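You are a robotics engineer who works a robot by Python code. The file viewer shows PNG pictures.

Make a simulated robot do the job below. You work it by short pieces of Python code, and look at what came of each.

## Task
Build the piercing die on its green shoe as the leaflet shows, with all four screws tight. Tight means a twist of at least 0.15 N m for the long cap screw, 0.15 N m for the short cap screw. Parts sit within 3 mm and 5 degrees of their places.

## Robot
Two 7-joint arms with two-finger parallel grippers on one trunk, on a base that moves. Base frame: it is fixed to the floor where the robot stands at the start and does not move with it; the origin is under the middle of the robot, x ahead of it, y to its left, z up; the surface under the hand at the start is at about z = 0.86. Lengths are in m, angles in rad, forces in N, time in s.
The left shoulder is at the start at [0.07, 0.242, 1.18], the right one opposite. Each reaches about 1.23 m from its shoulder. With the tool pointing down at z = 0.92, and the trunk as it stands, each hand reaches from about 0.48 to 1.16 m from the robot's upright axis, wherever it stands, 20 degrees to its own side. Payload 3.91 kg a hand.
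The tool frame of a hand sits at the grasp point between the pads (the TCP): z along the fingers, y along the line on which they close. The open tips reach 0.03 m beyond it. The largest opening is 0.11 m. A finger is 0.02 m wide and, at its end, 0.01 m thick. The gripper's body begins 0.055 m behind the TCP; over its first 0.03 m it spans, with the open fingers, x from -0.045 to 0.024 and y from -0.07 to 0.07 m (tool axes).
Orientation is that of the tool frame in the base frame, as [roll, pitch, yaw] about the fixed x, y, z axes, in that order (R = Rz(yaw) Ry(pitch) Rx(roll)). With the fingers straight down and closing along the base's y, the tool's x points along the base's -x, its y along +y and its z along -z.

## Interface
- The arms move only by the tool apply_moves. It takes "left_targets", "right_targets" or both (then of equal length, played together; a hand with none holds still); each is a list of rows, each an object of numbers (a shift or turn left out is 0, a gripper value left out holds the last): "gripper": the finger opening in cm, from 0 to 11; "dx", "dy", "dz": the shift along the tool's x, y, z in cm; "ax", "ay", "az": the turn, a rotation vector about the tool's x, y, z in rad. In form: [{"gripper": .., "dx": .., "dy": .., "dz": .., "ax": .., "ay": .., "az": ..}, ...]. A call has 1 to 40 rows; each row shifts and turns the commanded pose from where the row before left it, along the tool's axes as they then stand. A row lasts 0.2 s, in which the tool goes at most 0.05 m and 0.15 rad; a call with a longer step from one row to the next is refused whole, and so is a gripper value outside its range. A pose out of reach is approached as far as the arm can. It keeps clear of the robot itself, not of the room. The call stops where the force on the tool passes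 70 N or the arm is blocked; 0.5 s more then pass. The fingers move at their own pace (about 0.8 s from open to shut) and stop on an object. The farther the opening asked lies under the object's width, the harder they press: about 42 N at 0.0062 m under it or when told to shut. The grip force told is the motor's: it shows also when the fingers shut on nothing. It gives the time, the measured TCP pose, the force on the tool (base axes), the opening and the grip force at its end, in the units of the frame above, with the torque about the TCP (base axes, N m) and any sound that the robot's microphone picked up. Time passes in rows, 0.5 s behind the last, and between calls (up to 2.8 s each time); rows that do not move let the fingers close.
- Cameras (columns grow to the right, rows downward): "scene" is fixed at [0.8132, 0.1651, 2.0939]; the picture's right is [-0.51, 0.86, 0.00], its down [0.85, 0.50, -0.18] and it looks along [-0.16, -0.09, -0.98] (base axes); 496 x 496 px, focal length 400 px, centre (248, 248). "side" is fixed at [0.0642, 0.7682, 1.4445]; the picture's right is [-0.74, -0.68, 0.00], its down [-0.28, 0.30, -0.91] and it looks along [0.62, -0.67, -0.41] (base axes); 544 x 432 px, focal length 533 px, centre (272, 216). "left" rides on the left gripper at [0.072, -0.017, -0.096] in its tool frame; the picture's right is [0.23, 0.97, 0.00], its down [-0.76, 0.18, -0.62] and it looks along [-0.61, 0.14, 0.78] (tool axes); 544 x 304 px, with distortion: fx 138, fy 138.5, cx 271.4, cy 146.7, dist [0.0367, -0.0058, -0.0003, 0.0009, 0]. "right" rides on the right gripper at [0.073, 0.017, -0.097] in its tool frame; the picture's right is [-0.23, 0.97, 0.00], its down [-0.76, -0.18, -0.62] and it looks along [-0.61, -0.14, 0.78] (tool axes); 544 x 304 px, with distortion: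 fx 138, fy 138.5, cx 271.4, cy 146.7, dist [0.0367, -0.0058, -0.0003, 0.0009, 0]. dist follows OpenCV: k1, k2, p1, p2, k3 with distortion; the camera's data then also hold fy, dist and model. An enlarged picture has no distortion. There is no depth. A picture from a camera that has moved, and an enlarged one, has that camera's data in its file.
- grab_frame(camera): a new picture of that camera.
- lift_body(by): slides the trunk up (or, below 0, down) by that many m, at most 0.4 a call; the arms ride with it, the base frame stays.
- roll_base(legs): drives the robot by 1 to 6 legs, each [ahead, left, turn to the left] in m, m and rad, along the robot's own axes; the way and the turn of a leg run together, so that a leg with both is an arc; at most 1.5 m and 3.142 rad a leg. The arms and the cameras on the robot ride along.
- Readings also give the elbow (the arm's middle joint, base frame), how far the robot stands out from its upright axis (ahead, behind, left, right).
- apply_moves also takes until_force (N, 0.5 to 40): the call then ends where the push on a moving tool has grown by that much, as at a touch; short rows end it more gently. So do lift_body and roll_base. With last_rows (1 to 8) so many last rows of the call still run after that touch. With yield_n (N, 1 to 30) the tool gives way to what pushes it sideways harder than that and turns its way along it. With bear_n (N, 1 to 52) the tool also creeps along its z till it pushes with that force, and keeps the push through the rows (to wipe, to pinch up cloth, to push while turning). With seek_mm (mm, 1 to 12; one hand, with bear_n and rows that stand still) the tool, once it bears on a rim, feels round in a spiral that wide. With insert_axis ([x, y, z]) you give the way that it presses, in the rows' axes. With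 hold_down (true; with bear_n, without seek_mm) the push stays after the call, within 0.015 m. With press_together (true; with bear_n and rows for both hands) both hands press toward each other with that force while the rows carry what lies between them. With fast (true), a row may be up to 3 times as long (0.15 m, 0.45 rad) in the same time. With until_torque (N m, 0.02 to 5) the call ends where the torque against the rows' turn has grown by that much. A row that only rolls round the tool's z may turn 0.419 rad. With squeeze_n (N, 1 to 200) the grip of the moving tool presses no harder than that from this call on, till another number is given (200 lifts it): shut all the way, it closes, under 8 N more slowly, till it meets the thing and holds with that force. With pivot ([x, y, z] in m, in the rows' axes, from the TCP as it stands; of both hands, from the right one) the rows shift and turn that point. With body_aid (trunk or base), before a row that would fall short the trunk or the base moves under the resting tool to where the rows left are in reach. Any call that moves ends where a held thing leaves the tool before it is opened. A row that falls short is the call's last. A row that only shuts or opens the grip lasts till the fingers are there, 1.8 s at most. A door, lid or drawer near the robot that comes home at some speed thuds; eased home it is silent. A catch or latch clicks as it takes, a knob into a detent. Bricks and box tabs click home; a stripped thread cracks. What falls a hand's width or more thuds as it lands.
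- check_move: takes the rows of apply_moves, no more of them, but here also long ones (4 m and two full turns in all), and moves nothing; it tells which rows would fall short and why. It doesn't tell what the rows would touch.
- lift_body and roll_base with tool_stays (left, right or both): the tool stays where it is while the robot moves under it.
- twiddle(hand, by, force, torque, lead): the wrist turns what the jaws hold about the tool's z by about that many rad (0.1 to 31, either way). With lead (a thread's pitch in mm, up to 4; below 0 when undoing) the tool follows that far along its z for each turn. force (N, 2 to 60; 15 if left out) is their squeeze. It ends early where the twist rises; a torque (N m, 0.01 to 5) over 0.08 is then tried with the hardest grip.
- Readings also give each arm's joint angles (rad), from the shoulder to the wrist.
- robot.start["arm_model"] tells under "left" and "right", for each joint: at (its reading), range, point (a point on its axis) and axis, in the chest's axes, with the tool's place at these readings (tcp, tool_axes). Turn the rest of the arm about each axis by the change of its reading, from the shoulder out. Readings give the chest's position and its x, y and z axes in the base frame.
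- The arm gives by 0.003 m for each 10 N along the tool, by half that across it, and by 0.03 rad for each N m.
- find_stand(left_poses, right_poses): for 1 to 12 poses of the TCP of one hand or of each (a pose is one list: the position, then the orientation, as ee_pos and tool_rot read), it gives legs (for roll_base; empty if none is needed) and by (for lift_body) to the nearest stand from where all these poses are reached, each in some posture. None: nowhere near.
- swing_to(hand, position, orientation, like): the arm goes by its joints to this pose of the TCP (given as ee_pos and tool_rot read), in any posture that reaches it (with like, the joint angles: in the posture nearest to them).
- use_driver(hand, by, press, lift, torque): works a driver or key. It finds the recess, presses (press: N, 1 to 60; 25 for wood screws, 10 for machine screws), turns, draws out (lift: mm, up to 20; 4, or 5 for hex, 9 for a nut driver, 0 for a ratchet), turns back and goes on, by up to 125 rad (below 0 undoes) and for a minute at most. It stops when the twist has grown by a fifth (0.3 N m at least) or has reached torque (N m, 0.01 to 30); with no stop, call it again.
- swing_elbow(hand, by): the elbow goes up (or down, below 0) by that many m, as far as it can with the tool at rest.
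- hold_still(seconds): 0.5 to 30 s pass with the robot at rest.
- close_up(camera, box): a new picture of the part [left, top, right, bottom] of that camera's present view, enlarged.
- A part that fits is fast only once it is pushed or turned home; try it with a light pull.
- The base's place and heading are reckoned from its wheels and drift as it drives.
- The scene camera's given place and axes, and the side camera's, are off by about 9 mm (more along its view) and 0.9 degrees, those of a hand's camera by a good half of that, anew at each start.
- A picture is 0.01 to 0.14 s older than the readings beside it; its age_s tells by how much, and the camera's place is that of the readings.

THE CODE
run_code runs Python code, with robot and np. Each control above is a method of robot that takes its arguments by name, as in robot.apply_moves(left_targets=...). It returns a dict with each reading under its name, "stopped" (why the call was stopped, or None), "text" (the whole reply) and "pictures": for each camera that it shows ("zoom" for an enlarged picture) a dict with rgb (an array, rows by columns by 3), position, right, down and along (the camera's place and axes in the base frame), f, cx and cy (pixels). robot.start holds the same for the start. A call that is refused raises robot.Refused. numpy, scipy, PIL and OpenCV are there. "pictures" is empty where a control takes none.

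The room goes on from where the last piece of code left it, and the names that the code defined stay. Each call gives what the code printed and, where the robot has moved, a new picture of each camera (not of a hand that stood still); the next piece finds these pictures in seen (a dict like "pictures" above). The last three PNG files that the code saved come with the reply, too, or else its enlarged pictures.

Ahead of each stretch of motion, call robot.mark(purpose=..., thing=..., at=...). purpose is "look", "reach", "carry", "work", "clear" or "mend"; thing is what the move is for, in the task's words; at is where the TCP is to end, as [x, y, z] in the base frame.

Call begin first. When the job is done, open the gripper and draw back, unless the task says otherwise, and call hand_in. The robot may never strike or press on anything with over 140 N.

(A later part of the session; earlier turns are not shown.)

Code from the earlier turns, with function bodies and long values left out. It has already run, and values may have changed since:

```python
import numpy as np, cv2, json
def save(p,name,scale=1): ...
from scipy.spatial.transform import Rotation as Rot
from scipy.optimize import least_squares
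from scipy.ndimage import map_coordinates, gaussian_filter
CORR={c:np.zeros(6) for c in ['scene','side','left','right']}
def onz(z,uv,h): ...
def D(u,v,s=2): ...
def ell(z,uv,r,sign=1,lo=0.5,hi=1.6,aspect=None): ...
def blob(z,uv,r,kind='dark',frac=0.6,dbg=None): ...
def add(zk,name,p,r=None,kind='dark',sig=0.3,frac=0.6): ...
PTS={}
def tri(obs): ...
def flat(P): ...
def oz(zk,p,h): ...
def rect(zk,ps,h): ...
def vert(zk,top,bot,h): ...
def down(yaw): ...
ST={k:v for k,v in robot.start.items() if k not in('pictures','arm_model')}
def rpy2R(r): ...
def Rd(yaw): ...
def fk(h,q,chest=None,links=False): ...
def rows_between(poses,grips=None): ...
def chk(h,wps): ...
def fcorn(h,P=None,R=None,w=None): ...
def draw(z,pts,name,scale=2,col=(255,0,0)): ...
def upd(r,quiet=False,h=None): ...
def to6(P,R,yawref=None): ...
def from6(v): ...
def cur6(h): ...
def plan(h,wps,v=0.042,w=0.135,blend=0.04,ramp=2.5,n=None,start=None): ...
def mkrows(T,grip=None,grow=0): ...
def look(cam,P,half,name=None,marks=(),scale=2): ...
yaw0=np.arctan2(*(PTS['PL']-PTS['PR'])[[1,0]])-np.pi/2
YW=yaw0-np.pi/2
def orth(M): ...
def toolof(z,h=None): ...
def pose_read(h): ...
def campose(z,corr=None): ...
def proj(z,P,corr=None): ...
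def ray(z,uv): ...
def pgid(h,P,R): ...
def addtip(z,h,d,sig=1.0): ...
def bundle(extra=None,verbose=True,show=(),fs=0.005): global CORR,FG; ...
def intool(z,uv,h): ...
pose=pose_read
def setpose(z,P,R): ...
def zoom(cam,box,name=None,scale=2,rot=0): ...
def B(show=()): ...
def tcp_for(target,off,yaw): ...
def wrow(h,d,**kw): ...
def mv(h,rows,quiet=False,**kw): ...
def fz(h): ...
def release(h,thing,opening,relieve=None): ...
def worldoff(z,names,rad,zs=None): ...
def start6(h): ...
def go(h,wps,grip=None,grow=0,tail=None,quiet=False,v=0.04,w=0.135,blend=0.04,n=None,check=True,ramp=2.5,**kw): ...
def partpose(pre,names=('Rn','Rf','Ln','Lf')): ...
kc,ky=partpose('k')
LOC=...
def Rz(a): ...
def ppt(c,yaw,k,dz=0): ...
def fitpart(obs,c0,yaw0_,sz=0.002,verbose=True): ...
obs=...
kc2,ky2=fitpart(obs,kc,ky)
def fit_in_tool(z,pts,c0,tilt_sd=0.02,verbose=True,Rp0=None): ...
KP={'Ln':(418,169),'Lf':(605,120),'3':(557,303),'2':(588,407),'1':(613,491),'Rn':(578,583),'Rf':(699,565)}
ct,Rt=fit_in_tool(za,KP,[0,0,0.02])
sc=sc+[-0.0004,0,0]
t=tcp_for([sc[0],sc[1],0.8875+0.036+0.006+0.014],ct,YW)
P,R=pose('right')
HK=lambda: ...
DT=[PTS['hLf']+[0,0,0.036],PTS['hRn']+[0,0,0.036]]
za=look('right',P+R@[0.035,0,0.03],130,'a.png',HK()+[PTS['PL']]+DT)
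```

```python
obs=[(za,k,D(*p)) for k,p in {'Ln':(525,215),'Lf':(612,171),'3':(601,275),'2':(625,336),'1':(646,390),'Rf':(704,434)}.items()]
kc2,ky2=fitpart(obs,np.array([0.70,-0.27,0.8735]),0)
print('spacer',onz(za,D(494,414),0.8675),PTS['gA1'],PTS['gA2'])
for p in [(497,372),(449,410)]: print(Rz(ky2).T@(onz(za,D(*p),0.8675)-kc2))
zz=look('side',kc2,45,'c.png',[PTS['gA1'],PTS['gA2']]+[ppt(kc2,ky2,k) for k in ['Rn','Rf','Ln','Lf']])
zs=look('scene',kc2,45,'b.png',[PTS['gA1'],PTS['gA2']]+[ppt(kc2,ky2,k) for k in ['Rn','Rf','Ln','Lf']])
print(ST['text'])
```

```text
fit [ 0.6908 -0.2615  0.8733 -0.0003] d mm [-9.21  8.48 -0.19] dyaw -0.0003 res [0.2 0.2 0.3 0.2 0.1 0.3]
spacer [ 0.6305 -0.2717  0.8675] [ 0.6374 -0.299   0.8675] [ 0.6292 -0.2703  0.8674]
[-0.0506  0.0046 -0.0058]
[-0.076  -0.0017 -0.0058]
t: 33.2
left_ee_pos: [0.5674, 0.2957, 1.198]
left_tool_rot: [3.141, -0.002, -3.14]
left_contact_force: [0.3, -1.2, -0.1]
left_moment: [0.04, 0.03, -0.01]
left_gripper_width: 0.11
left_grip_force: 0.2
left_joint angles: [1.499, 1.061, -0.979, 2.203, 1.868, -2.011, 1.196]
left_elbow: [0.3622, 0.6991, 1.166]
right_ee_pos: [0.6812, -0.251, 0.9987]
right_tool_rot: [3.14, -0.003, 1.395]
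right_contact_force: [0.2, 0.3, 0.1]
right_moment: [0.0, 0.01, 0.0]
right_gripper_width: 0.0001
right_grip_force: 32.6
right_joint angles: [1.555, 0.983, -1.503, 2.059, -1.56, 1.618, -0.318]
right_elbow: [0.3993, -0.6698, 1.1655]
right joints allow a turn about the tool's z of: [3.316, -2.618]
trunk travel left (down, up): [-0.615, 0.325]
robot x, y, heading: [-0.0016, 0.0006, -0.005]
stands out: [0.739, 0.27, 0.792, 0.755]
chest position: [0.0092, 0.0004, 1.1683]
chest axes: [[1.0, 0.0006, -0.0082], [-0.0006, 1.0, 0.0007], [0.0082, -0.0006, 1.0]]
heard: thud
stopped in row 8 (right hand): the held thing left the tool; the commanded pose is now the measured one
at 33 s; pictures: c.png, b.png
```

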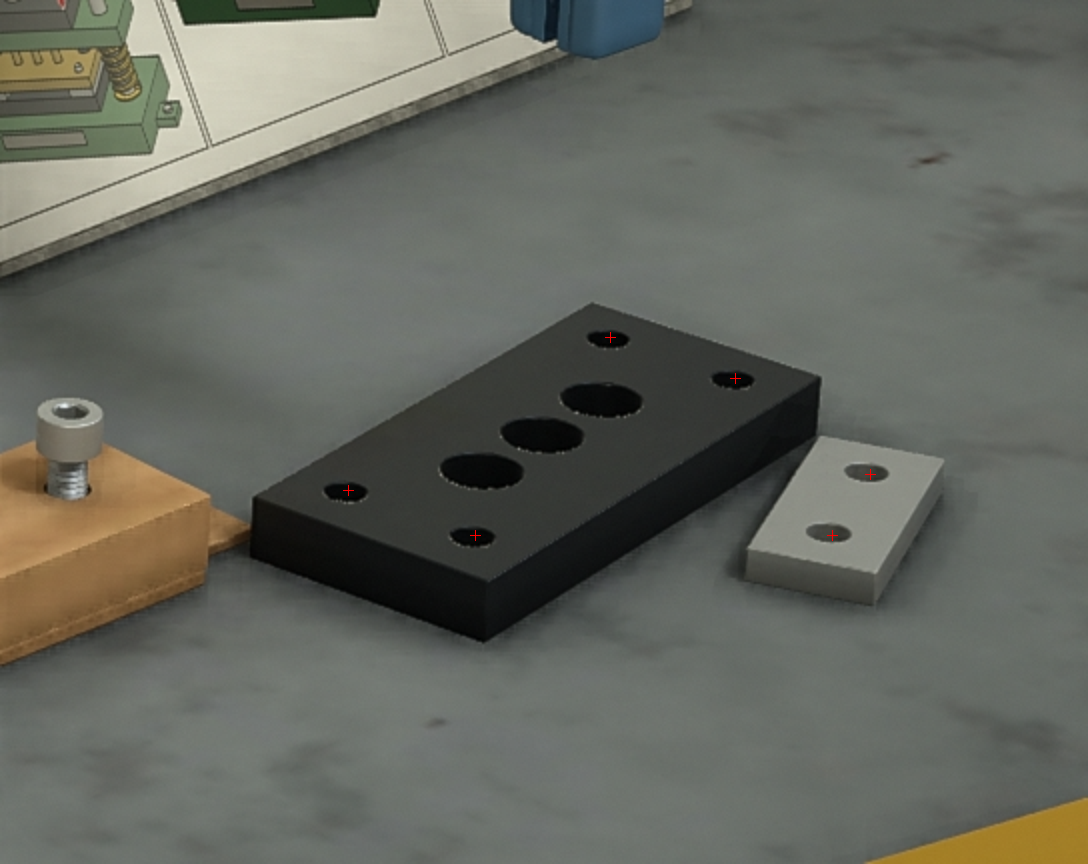

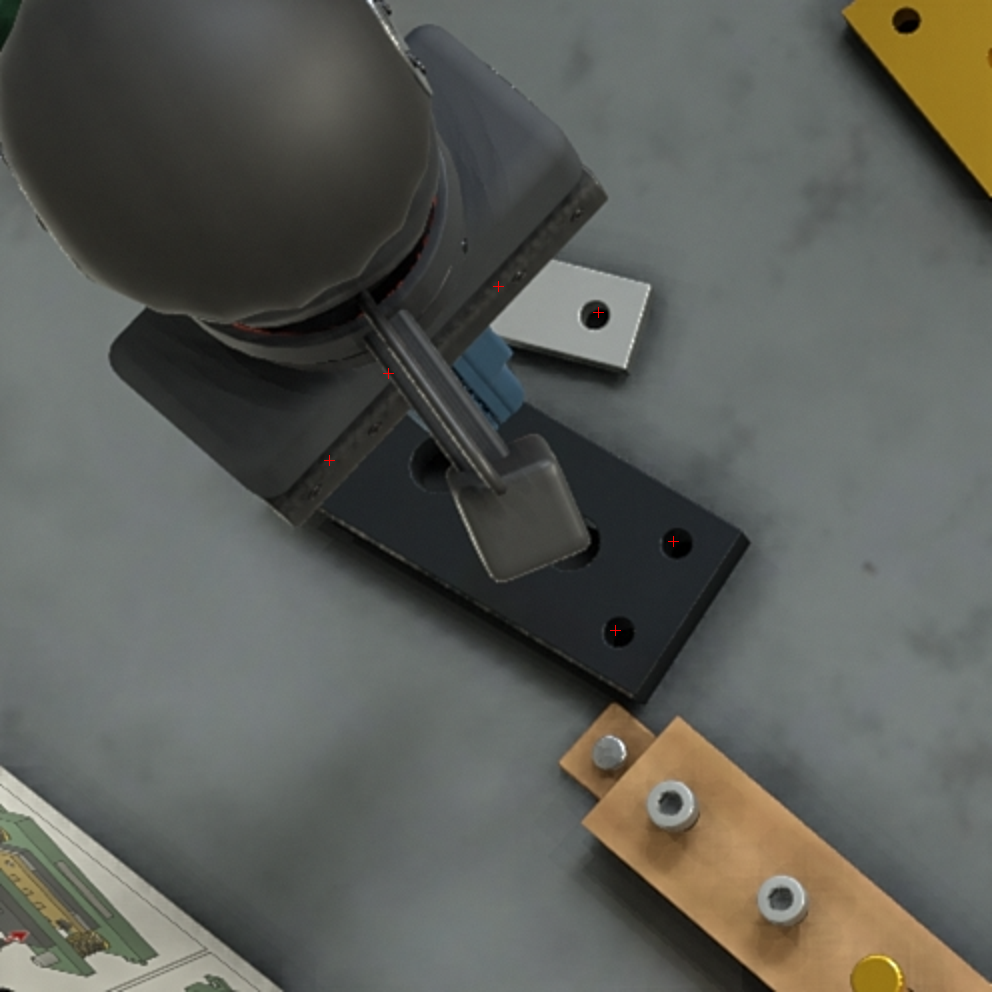

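```python
robot.mark(purpose='mend',thing='die plate',at=[kc2[0],kc2[1],0.89])
go('right',[[kc2[0],kc2[1],0.97,ky2-np.pi/2],[kc2[0],kc2[1],0.912,ky2-np.pi/2]],blend=0.02,grip=6.4,grow=0,v=0.022,tail=[{}])
za=look('right',kc2+[0,0.02,0],125,'a.png',[ppt(kc2,ky2,k) for k in ['Rn','Rf','Ln','Lf','1','2','3']])
```

```text
t: 34.9 | right_ee_pos: [0.6908, -0.2609, 0.911] | right_tool_rot: [3.136, -0.005, 1.573] | right_contact_force: [0.0, -0.4, -0.8] | right_moment: [-0.02, 0.0, 0.02] | right_gripper_width: 0.0637 | right_grip_force: 0.0 | right joints allow a turn about the tool's z of: [3.491, -2.443]
  rows 7 err [ 0.   0.6 -1.   2.5  5.6  5. ]
at 35 s; pictures: scene, right, side, a.png
```

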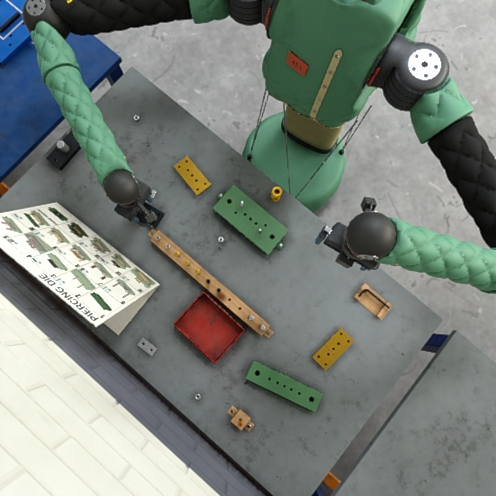

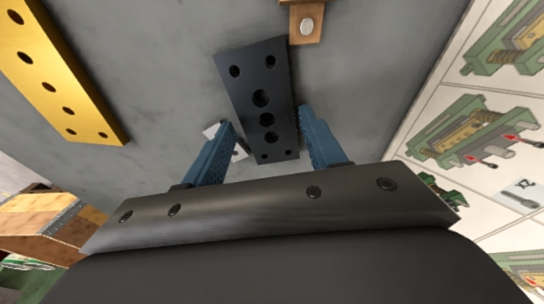

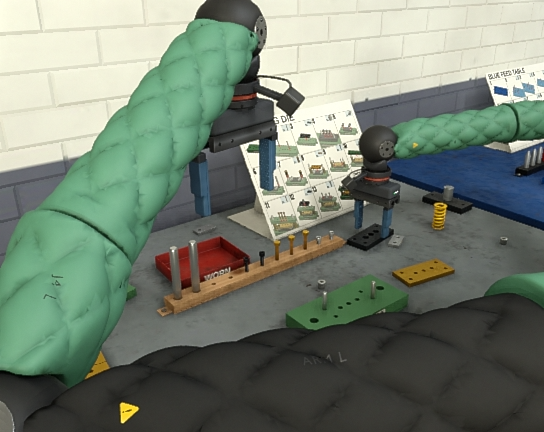

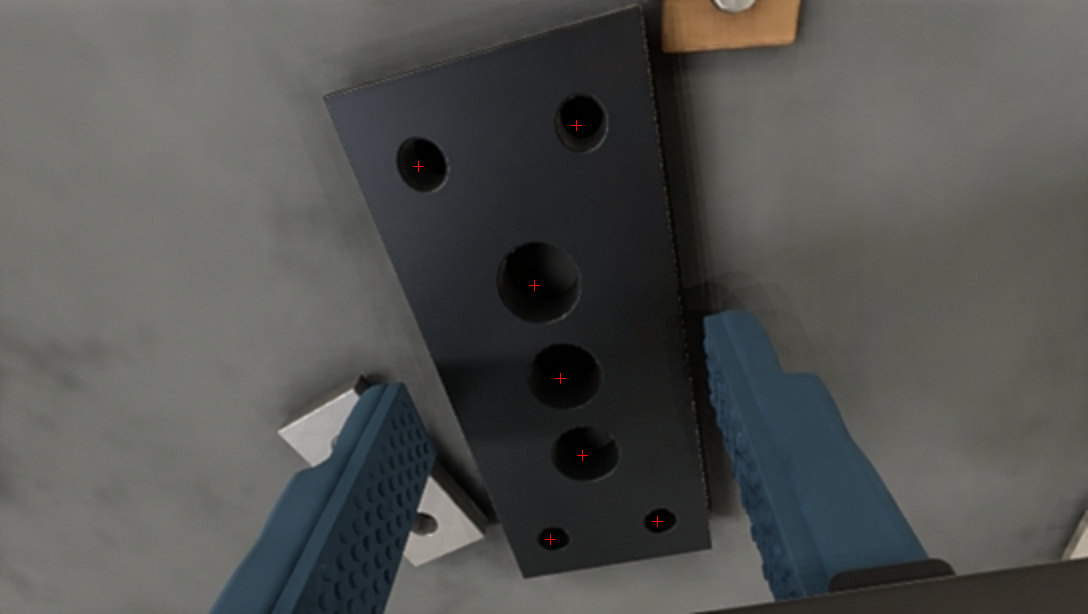

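```python
KP={'Ln':(422,164),'Lf':(581,122),'3':(539,282),'2':(565,375),'1':(586,453),'Rn':(553,538),'Rf':(660,520)}
ct,Rt=fit_in_tool(za,KP,[0,0,0.038])
rv=Rot.from_matrix(Rt@Rd(-np.pi/2)).as_rotvec()
rows=[dict(dx=ct[0]*100,dy=ct[1]*100,dz=0.4,ax=float(np.clip(rv[0],-.005,.005)),ay=float(np.clip(rv[1],-.005,.005)),az=rv[2]),dict(dz=0.5),dict(dz=0.5),dict(dz=0.4)]+[dict(dz=0.15)]*6
r=mv('right',rows,until_force=3)
P,R=pose('right')
za=look('right',kc2+[0,0.02,0],125,'a.png',[ppt(kc2,ky2,k) for k in ['Rn','Rf','Ln','Lf','1','2','3']])
zc=look('side',kc2,45,'c.png',list(fcorn('right').values()))
```

```text
in tool [-0.51  0.67 37.92  7.6  -9.22  2.  ] res [0.3 0.2 0.2 0.5 0.2 0.4 0.2]
t: 37.0 | right_ee_pos: [0.6923, -0.2624, 0.8899] | right_tool_rot: [-3.139, 0.0, 1.572] | right_contact_force: [-0.6, 0.2, 0.9] | right_moment: [-0.01, -0.03, -0.01] | right_gripper_width: 0.0635 | right_grip_force: 0.1 | right joints allow a turn about the tool's z of: [3.491, -2.443] | stopped in row 8 (right hand): the force on the tool changed by as much as was asked; the commanded pose now lies on the row's line, as far along as the tool got
at 37 s; pictures: scene, right, side, a.png, c.png
```

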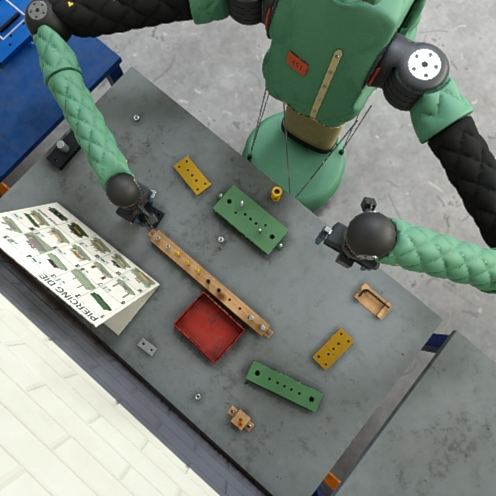

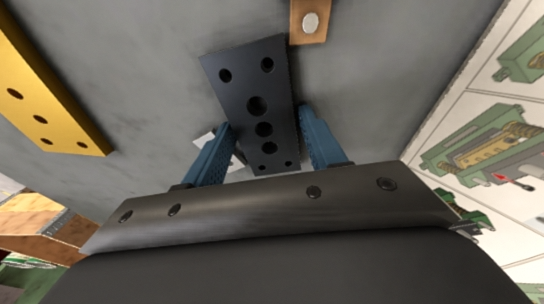

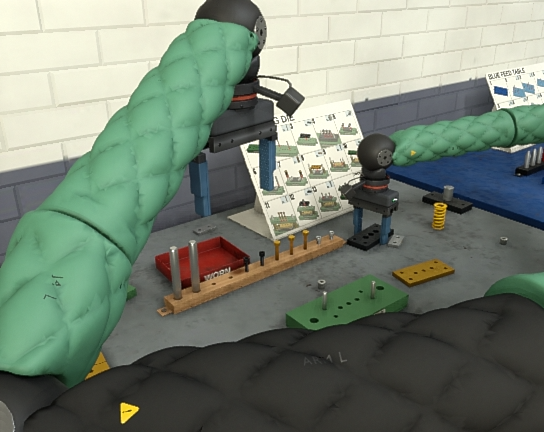

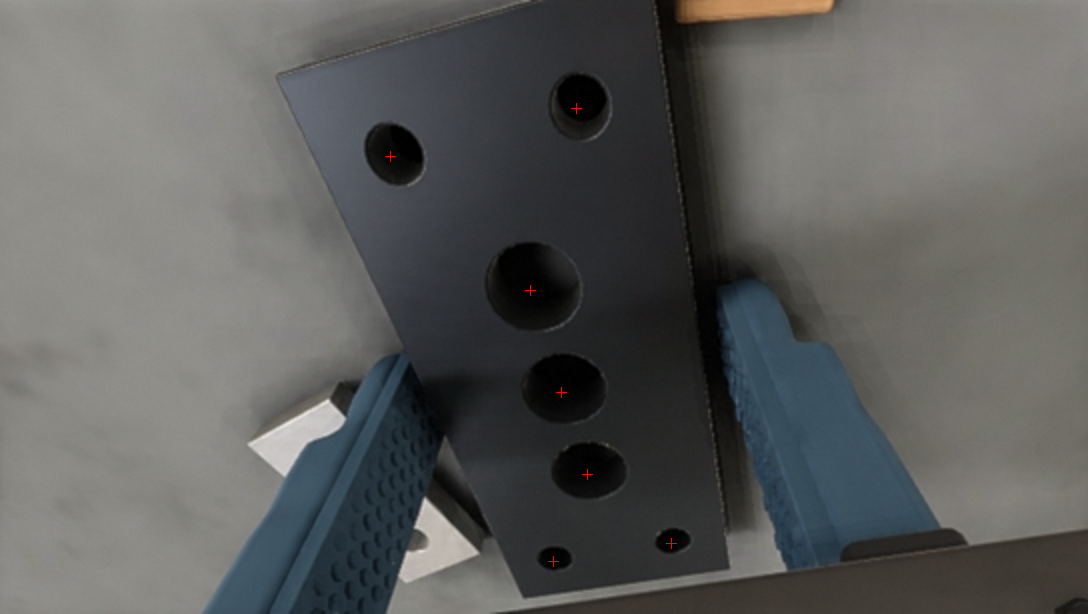

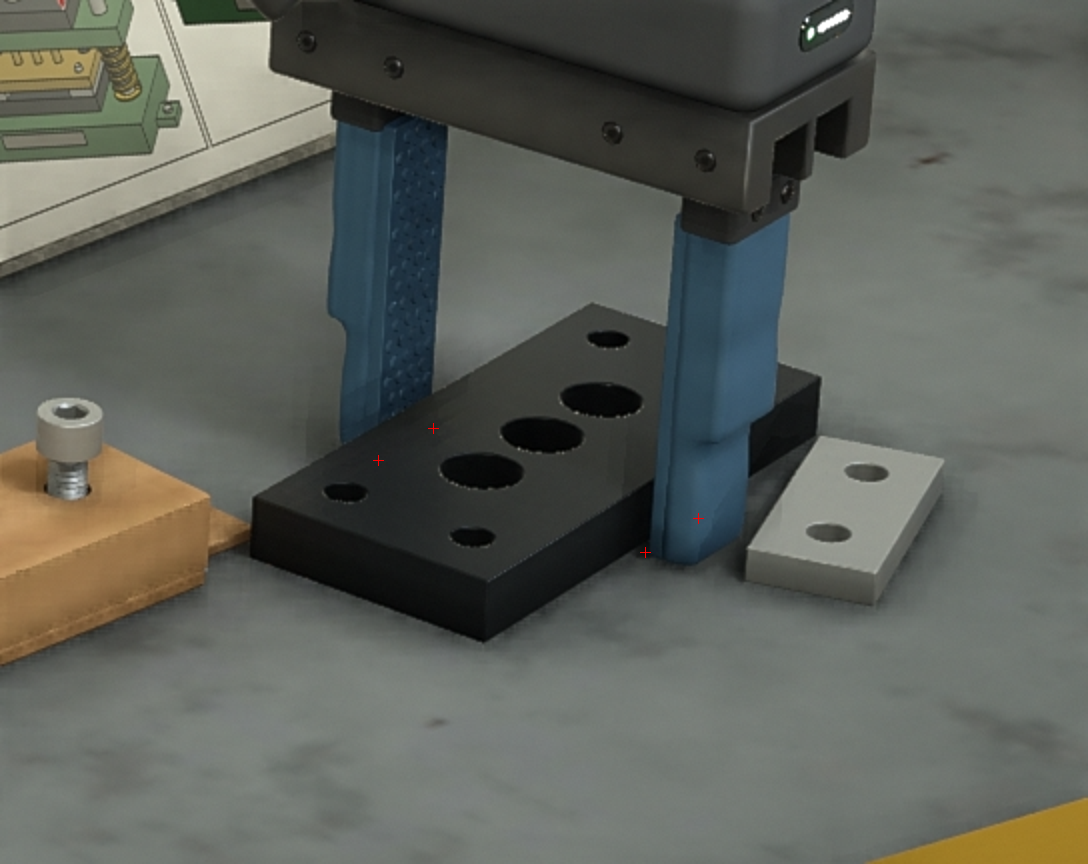

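```python
BOX=[145,45,395,185]
r=mv('right',[dict(dz=-0.04),dict(gripper=0)])
h0=zoom('right',BOX)
r=mv('right',[dict(dz=-0.2),dict(dz=-0.4),dict(dz=-0.4),dict(dz=-0.2),{},{}])
h1=zoom('right',BOX,'a.png')
def shift(a,b,uv,r=22):
    A=a['rgb'].astype(np.float32).mean(2);Bm=b['rgb'].astype(np.float32).mean(2)
    A=A-gaussian_filter(A,6);Bm=Bm-gaussian_filter(Bm,6)
    u,v=int(uv[0]),int(uv[1]);T=A[v-r:v+r,u-r:u+r];m=14;x0=max(u-r-m,0);y0=max(v-r-m,0);S=Bm[y0:v+r+m,x0:u+r+m]
    c=cv2.matchTemplate(S,T,cv2.TM_CCOEFF_NORMED);iy,ix=np.unravel_index(c.argmax(),c.shape)
    def sub(a,b,c): return 0.5*(a-c)/(a-2*b+c)
    dx=sub(*c[iy,ix-1:ix+2]) if 0<ix<c.shape[1]-1 else 0;dy=sub(*c[iy-1:iy+2,ix]) if 0<iy<c.shape[0]-1 else 0
    return np.round([x0+ix+dx-(u-r),y0+iy+dy-(v-r),c.max()],2)
print([shift(h0,h1,uv,18) for uv in [(190,70),(283,45),(262,136),(288,226)]])
```

```text
t: 38.0 | right_ee_pos: [0.6919, -0.2619, 0.8904] | right_tool_rot: [-3.139, 0.0, 1.572] | right_contact_force: [0.2, 1.7, 0.4] | right_moment: [-0.25, 0.21, -0.03] | right_gripper_width: 0.0558 | right_grip_force: 42.4 | right joints allow a turn about the tool's z of: [3.491, -2.443]
t: 39.3 | right_ee_pos: [0.6921, -0.2608, 0.9013] | right_tool_rot: [-3.137, 0.0, 1.572] | right_contact_force: [0.0, -0.1, -6.1] | right_mean force: [0.34, -0.08, -6.35] | right_moment: [0.0, -0.02, 0.02] | right_gripper_width: 0.0558 | right_grip_force: 42.1 | right joints allow a turn about the tool's z of: [3.491, -2.443]
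[array([ 0.14, -0.15,  0.5 ]), array([-0.14, -0.11,  0.86]), array([-0.13, -0.12,  0.62]), array([-0.1 , -0.03,  0.95])]
at 39 s; pictures: scene, right, side, a.png
```

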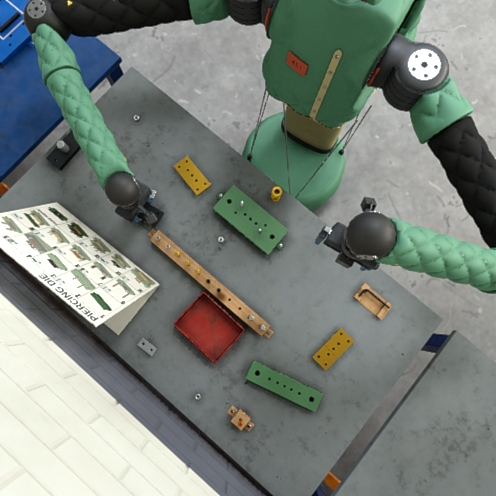

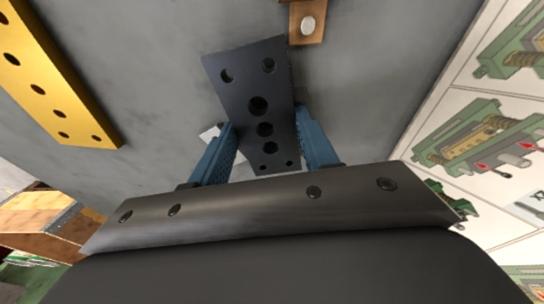

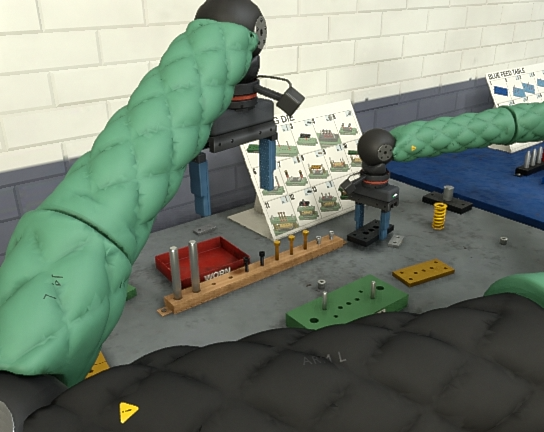

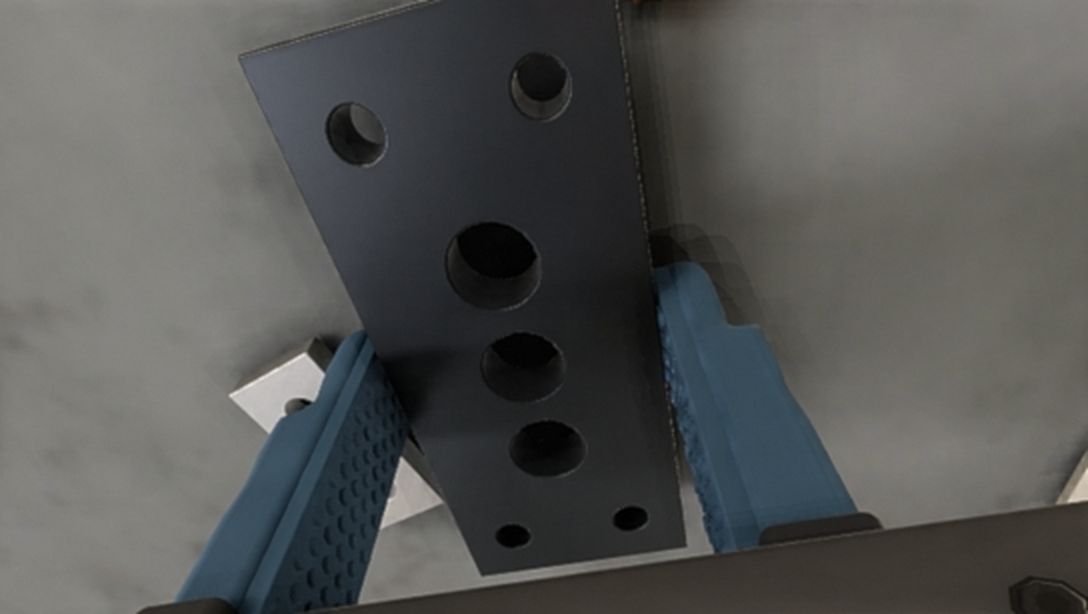

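```python
KP={'Ln':(356,134),'Lf':(541,86),'3':(493,265),'2':(523,367),'1':(547,448),'Rn':(513,536),'Rf':(630,518)}
ct,Rt=fit_in_tool(h1,KP,[0,0,0.017])
P,R=pose('right');t=tcp_for([sc[0],sc[1],0.8875+0.036+0.006+0.014],ct,YW)
robot.mark(purpose='carry',thing='die plate',at=[t[0],t[1],0.919])
go('right',[[P[0]-0.005,P[1]+0.003,0.922,-np.pi/2],[0.63,-0.175,0.928,-np.pi/2-0.07]],blend=0.015,v=0.016,ramp=4)
h2=zoom('right',BOX,'a.png')
print([shift(h1,h2,uv,18) for uv in [(178,67),(270,43),(246,132),(273,224),(256,268),(315,259)]])
```

```text
in tool [ 0.39 -0.16 18.32  5.96 -4.34  3.12] res [0.4 0.4 0.6 0.1 0.4 0.1 0.3]
t: 42.1 | right_ee_pos: [0.6292, -0.1731, 0.93] | right_tool_rot: [3.14, -0.001, 1.497] | right_contact_force: [-0.3, 0.5, -7.2] | right_moment: [-0.01, 0.01, 0.01] | right_gripper_width: 0.0558 | right_grip_force: 41.8 | right joints allow a turn about the tool's z of: [3.142, -2.618]
  rows 11 err [-0.8  1.9  2.  -3.8  1.6  1. ]
[array([0.09, 0.03, 0.89]), array([ 0.03, -0.08,  0.56]), array([ 3.57, -8.44,  0.27]), array([-14.  ,   6.78,   0.38]), array([-0.03,  0.11,  0.93]), array([-0.24, -0.17,  0.96])]
at 42 s; pictures: scene, right, side, a.png
```

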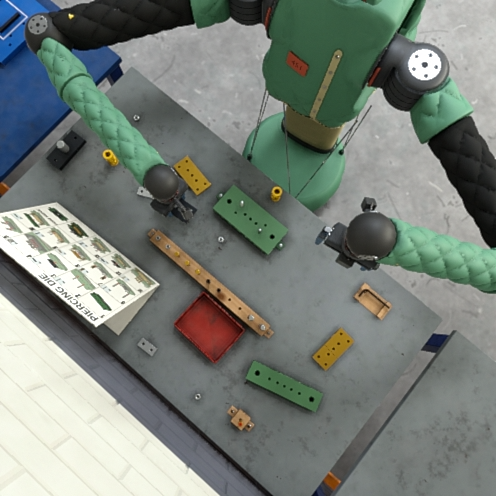

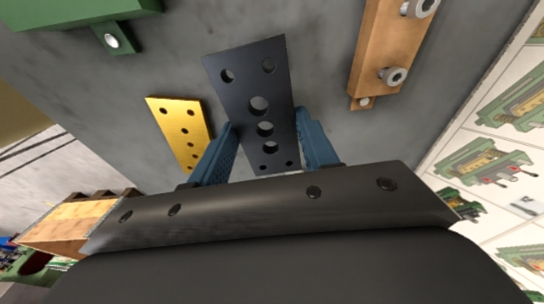

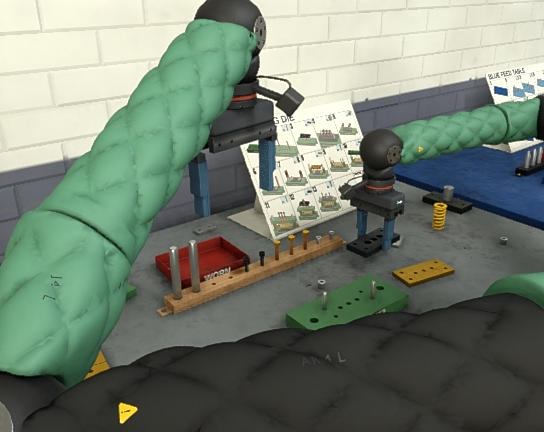

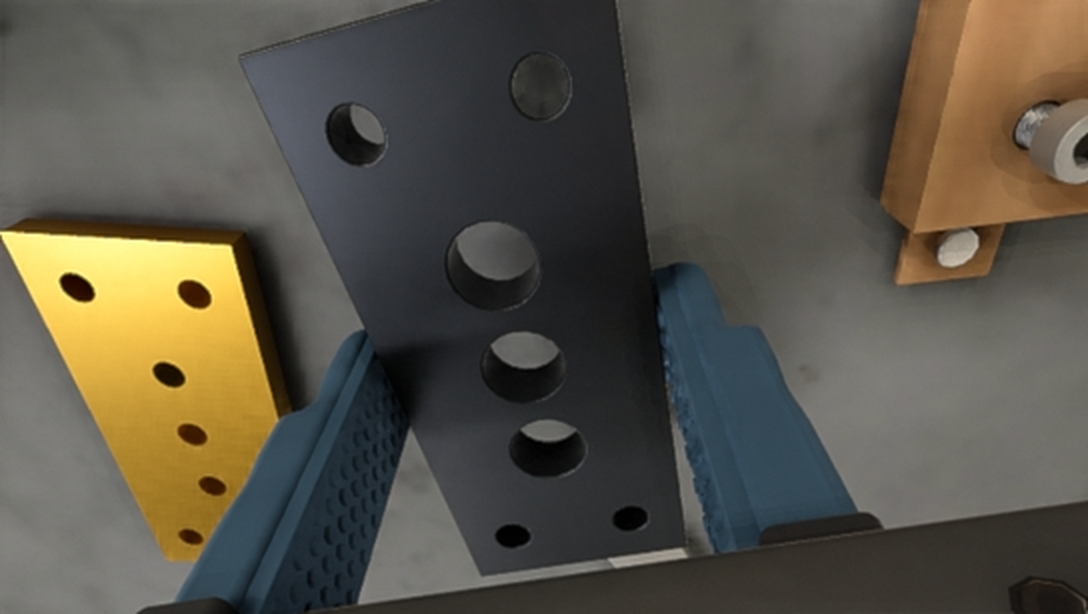

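```python
go('right',[[0.585,-0.10,0.975,YW],[t[0],t[1]-0.01,0.975,YW],[t[0],t[1],t[2],YW]],blend=[0.03,0.008],v=0.017,ramp=4,tail=[{}])
P,R=pose('right')
h3=zoom('right',BOX)
print([shift(h1,h3,uv,18) for uv in [(178,67),(256,268),(315,259)]])
za=look('right',P+R@[0.045,0,0.03],150,'a.png',HK()+[PTS['PL']]+DT)
zc=look('side',sc+[0,0,0.03],60,'c.png',HK()+DT)
zb=look('left',sc+[0,0,0.03],70,'b.png',HK()+DT)
print(HK()[0]-DT[1],HK()[3]-DT[0])
```

```text
t: 46.6 | right_ee_pos: [0.5414, 0.0407, 0.9614] | right_tool_rot: [-3.139, 0.007, 1.403] | right_contact_force: [-0.2, 0.1, -6.4] | right_moment: [-0.01, -0.04, 0.04] | right_gripper_width: 0.0558 | right_grip_force: 42.1 | right joints allow a turn about the tool's z of: [2.793, -3.142]
  rows 19 err [-2.1 -2.2 -0.4  1.  -2.6 -7. ]
[array([0.1 , 0.09, 0.9 ]), array([0.06, 0.22, 0.77]), array([-0.25, -0.08,  0.97])]
[-0.0028 -0.0024  0.0203] [-0.0024 -0.0023  0.0189]
at 47 s; pictures: scene, right, side, a.png, c.png, b.png
```

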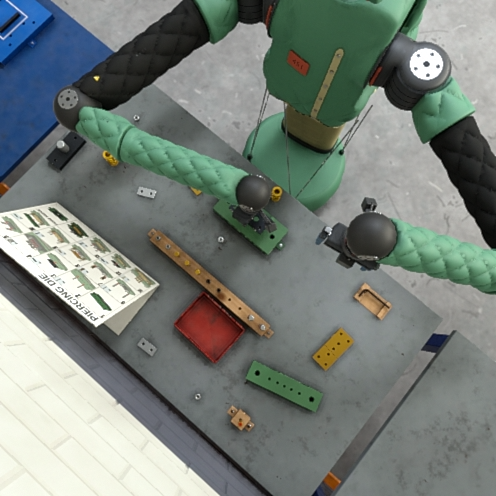

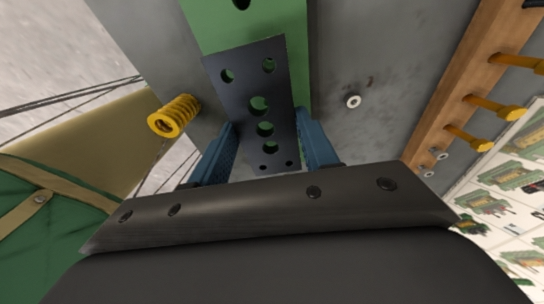

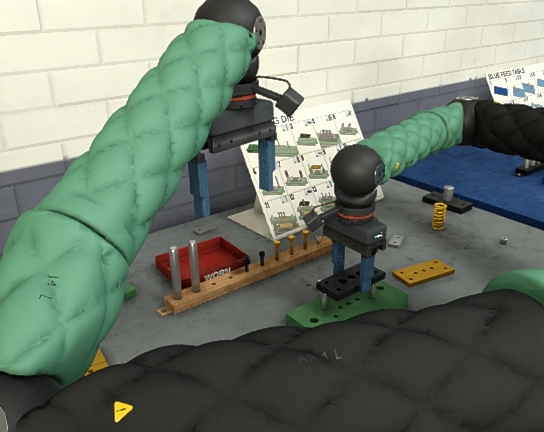

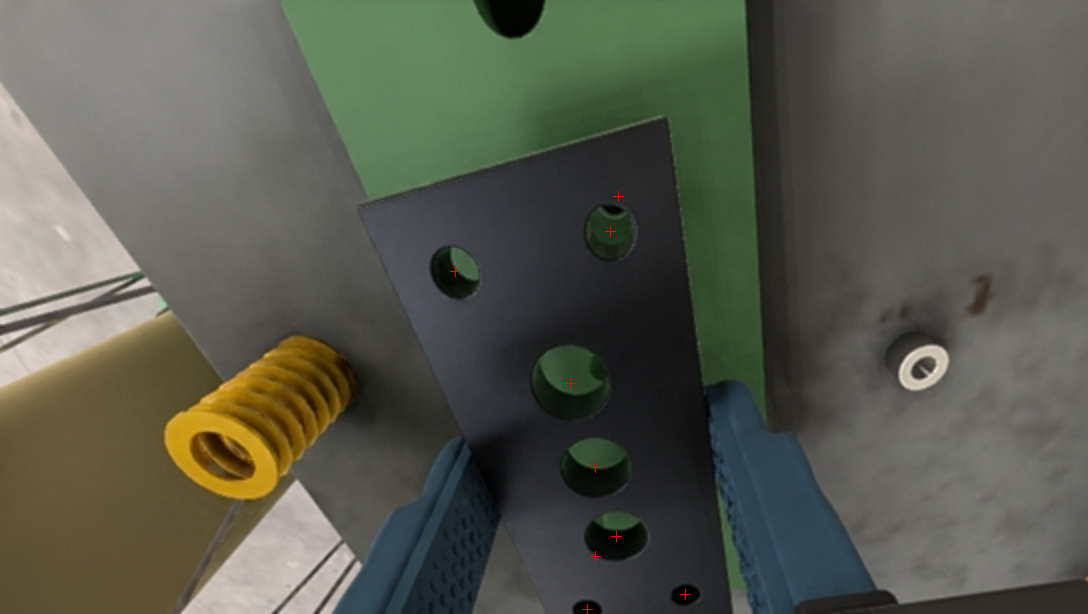

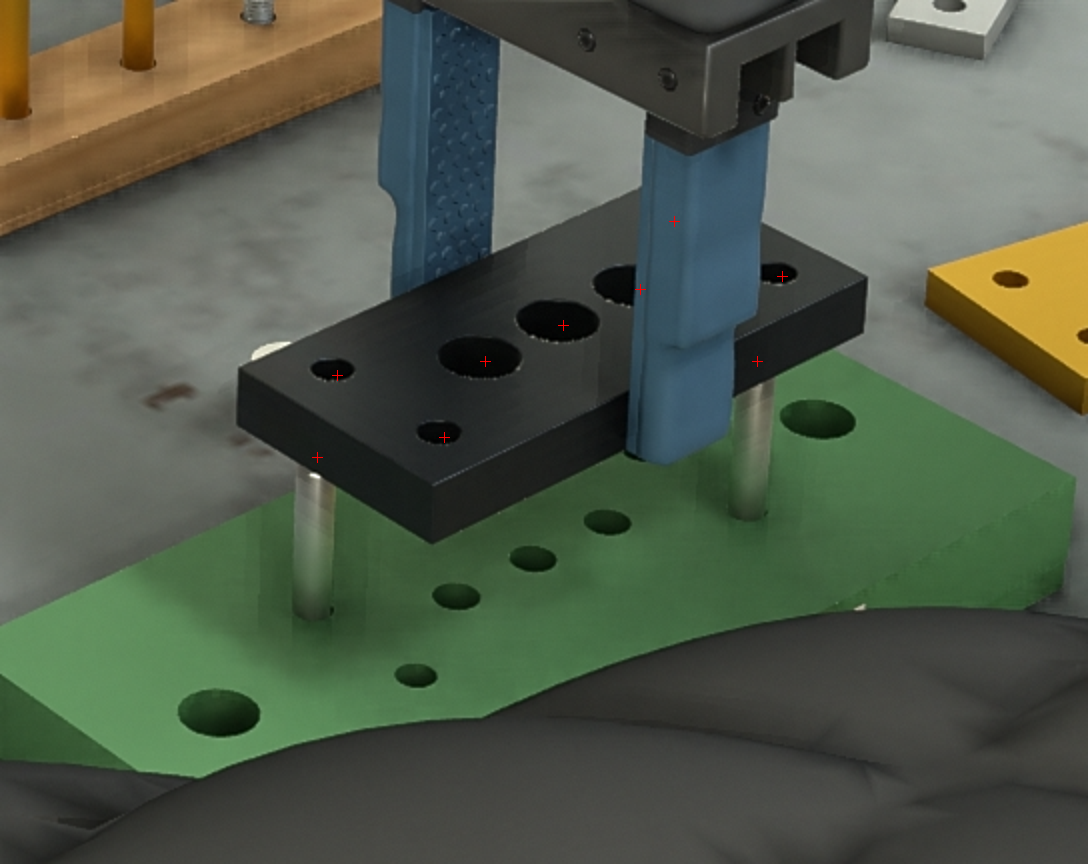

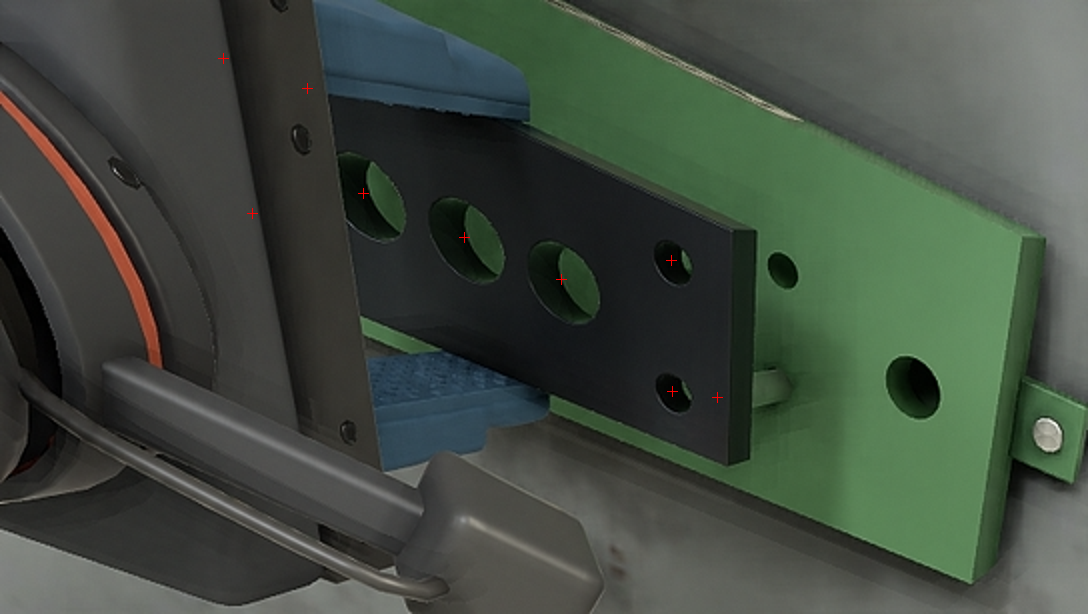

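```python
def relocal(z,pts,sr=0.004,stt=0.001,verbose=True):
    """nudge the pose of picture z so that known points fit; pts: list of (world point, displayed uv)"""
    c=z['cam'];W=np.array([p for p,u in pts]);U=np.array([D(*u) for p,u in pts])
    f=lambda x:np.r_[((proj(z,W,{c:CORR[c]+np.r_[x,0]})-U)/0.4).ravel(),x[:3]/sr,x[3:]/stt]
    s=least_squares(f,np.zeros(6),x_scale=0.001);x=s.x
    z=dict(z);R=z['_R'];z['position']=z['position']+R@x[3:];z['_R']=R@Rot.from_rotvec(x[:3]).as_matrix();z['right'],z['down'],z['along']=z['_R'].T
    if verbose: print('relocal',c,np.round(x*1000,2),'res',np.round(np.linalg.norm(proj(z,W)-U,axis=1),1))
    return z
def fit6(obs,c0,yaw,tilt_sd=0.01,sp=0.005):
    """world pose of a part's top face; obs: list of (z,{key:displayed uv})"""
    def RR(x): return Rot.from_rotvec([x[4],x[5],0]).as_matrix()@Rz(x[3])
    def f(x):
        r=[(proj(z,x[:3]+RR(x)@np.array([*(LOC[k] if isinstance(k,str) else k[:2]),0 if isinstance(k,str) or len(k)<3 else k[2]]))-D(*u))/0.5 for z,d in obs for k,u in d.items()]
        return np.r_[np.concatenate(r),x[4:]/tilt_sd,(x[:3]-c0)/sp,(x[3]-yaw)/0.05]
    s=least_squares(f,np.r_[c0,yaw,0,0],x_scale=0.001);sd=np.sqrt(np.diag(np.linalg.inv(s.jac.T@s.jac)))
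    print('fit6',s.x,'sd',np.round(sd*1000,1),'res',np.round(np.abs(s.fun[:-6]).reshape(-1,2).max(1)*.5,1))
    return s.x
SC=np.mean([PTS[k] for k in ['PL','PR','hLf','hLn','hRf','hRn','c1','c2','c3']],0);print(SC,yaw0)
zb2=relocal(zb,[(PTS['PL'],(913,387)),(PTS['hLn'],(783,270))])
zc2=relocal(zc,[(PTS['PL'],(219,712.5)),(PTS['hLn'],(416,675)),(PTS['c3'],(456,596)),(PTS['c2'],(533,559)),(PTS['c1'],(607,522)),(PTS['PR'],(817,419))])
x=fit6([(zc2,{'Lf':(332,370),'Ln':(438,433),'3':(480,357),'2':(557,321),'Rn':(776,273)}),(zb2,{'Ln':(673,262),'Lf':(674,392),'3':(564,282),'2':(467,241)})],P+R@ct,yaw0)
print('to move',SC[:2]-x[:2],yaw0-x[3],'gap',x[2]-0.014-0.9235,'by reading',SC[:2]-(P+R@ct)[:2])
```

```text
[0.5438 0.0433 0.8875] -0.168781491434582
relocal left [-0.8  -0.89 -1.03 -0.06  0.26 -0.1 ] res [0.2 0.2]
relocal side [ 0.01  0.25 -0.07 -0.22  0.08 -0.26] res [0.1 0.1 0.1 0.3 0.1 0.1]
fit6 [ 0.5424  0.0412  0.9436 -0.1639 -0.006  -0.0003] sd [0.1 0.2 0.2 2.8 3.4 6.7] res [0.5 1.  0.2 0.6 0.1 0.4 0.8 0.3 0.4]
to move [0.0014 0.0021] -0.004835598012312953 gap 0.006122909695584378 by reading [0.0026 0.0023]
at 47 s; pictures: none, as the robot has not moved
```

```python
rows=[wrow('right',[0.0013,0.0019,-0.001],az=0.004,ay=-0.003)]+[wrow('right',[0,0,-0.002])]*2+[wrow('right',[0,0,-0.003])]*3+[wrow('right',[0,0,-0.005])]*6+[wrow('right',[0,0,-0.002])]*2
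r=mv('right',rows,until_force=6)
P,R=pose('right');print('bottom above shoe',(P+R@ct)[2]-0.014-0.8875)
zc=look('side',sc+[0,0,0.02],60,'c.png',HK()+DT)
```

```text
t: 49.8 | right_ee_pos: [0.5442, 0.0419, 0.9178] | right_tool_rot: [-3.134, 0.003, 1.404] | right_contact_force: [-3.4, 1.6, -5.3] | right_moment: [0.15, 0.03, 0.01] | right_gripper_width: 0.0558 | right_grip_force: 42.0 | right joints allow a turn about the tool's z of: [2.793, -3.316] | stopped in row 14 (right hand): the force on the tool changed by as much as was asked; the commanded pose now lies on the row's line, as far along as the tool got
bottom above shoe -0.0020240093210676102
at 50 s; pictures: scene, right, side, c.png
```

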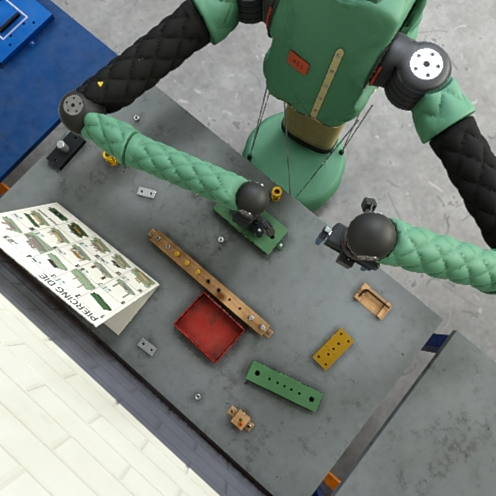

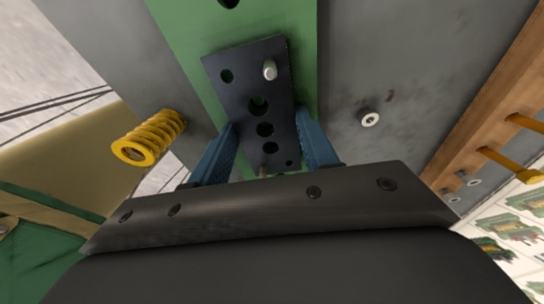

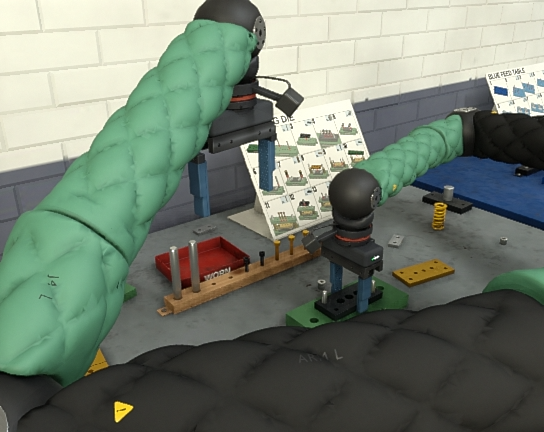

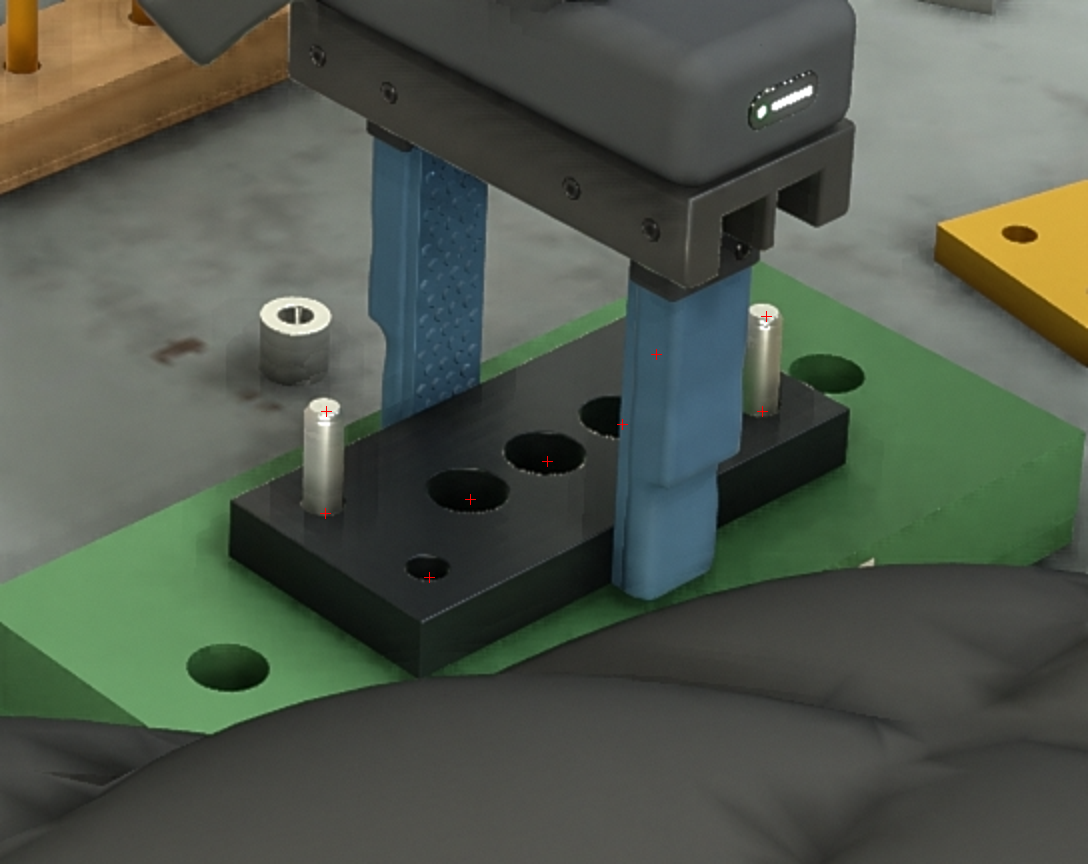

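```python
robot.mark(purpose='clear',thing='die plate',at=[0.544,0.042,0.918])
mv('right',[wrow('right',[-0.0004,0.0002,-0.0012]),dict(gripper=6.8)])
P,R=pose('right');p=PTS['bt1']
robot.mark(purpose='reach',thing='first button',at=[p[0],p[1],0.896])
go('right',[[P[0],P[1],0.975,YW],[p[0],p[1],0.965,YW],[p[0],p[1],0.912,YW]],blend=0.025,grip=3.0,grow=3,v=0.03,tail=[{}])
za=look('right',p,50,'a.png',[p])
KT=SC+[0,0,0.014]
zc=look('side',sc+[0,0,0.02],55,'c.png',[ppt(KT,yaw0,k) for k in ['Rn','Rf','Ln','Lf','1','2','3']]+DT)
zb=look('left',sc+[0,0,0.02],70,'b.png',[ppt(KT,yaw0,k) for k in ['Rn','Rf','Ln','Lf','1','2','3']]+DT)
```

```text
t: 50.6 | right_ee_pos: [0.545, 0.041, 0.9182] | right_tool_rot: [-3.136, 0.005, 1.404] | right_contact_force: [0.5, -0.1, 1.4] | right_moment: [0.06, -0.08, 0.05] | right_gripper_width: 0.0679 | right_grip_force: 0.6 | right joints allow a turn about the tool's z of: [2.793, -3.316]
t: 52.8 | right_ee_pos: [0.6423, -0.0054, 0.9124] | right_tool_rot: [3.141, 0.008, 1.4] | right_contact_force: [-0.4, -0.4, -0.5] | right_moment: [-0.01, -0.01, -0.03] | right_gripper_width: 0.0299 | right_grip_force: 0.1 | right joints allow a turn about the tool's z of: [2.967, -2.967]
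  rows 10 err [-1.6 -1.1  0.4 -2.   0.6 -8. ]
at 53 s; pictures: scene, right, side, a.png, c.png, b.png
```

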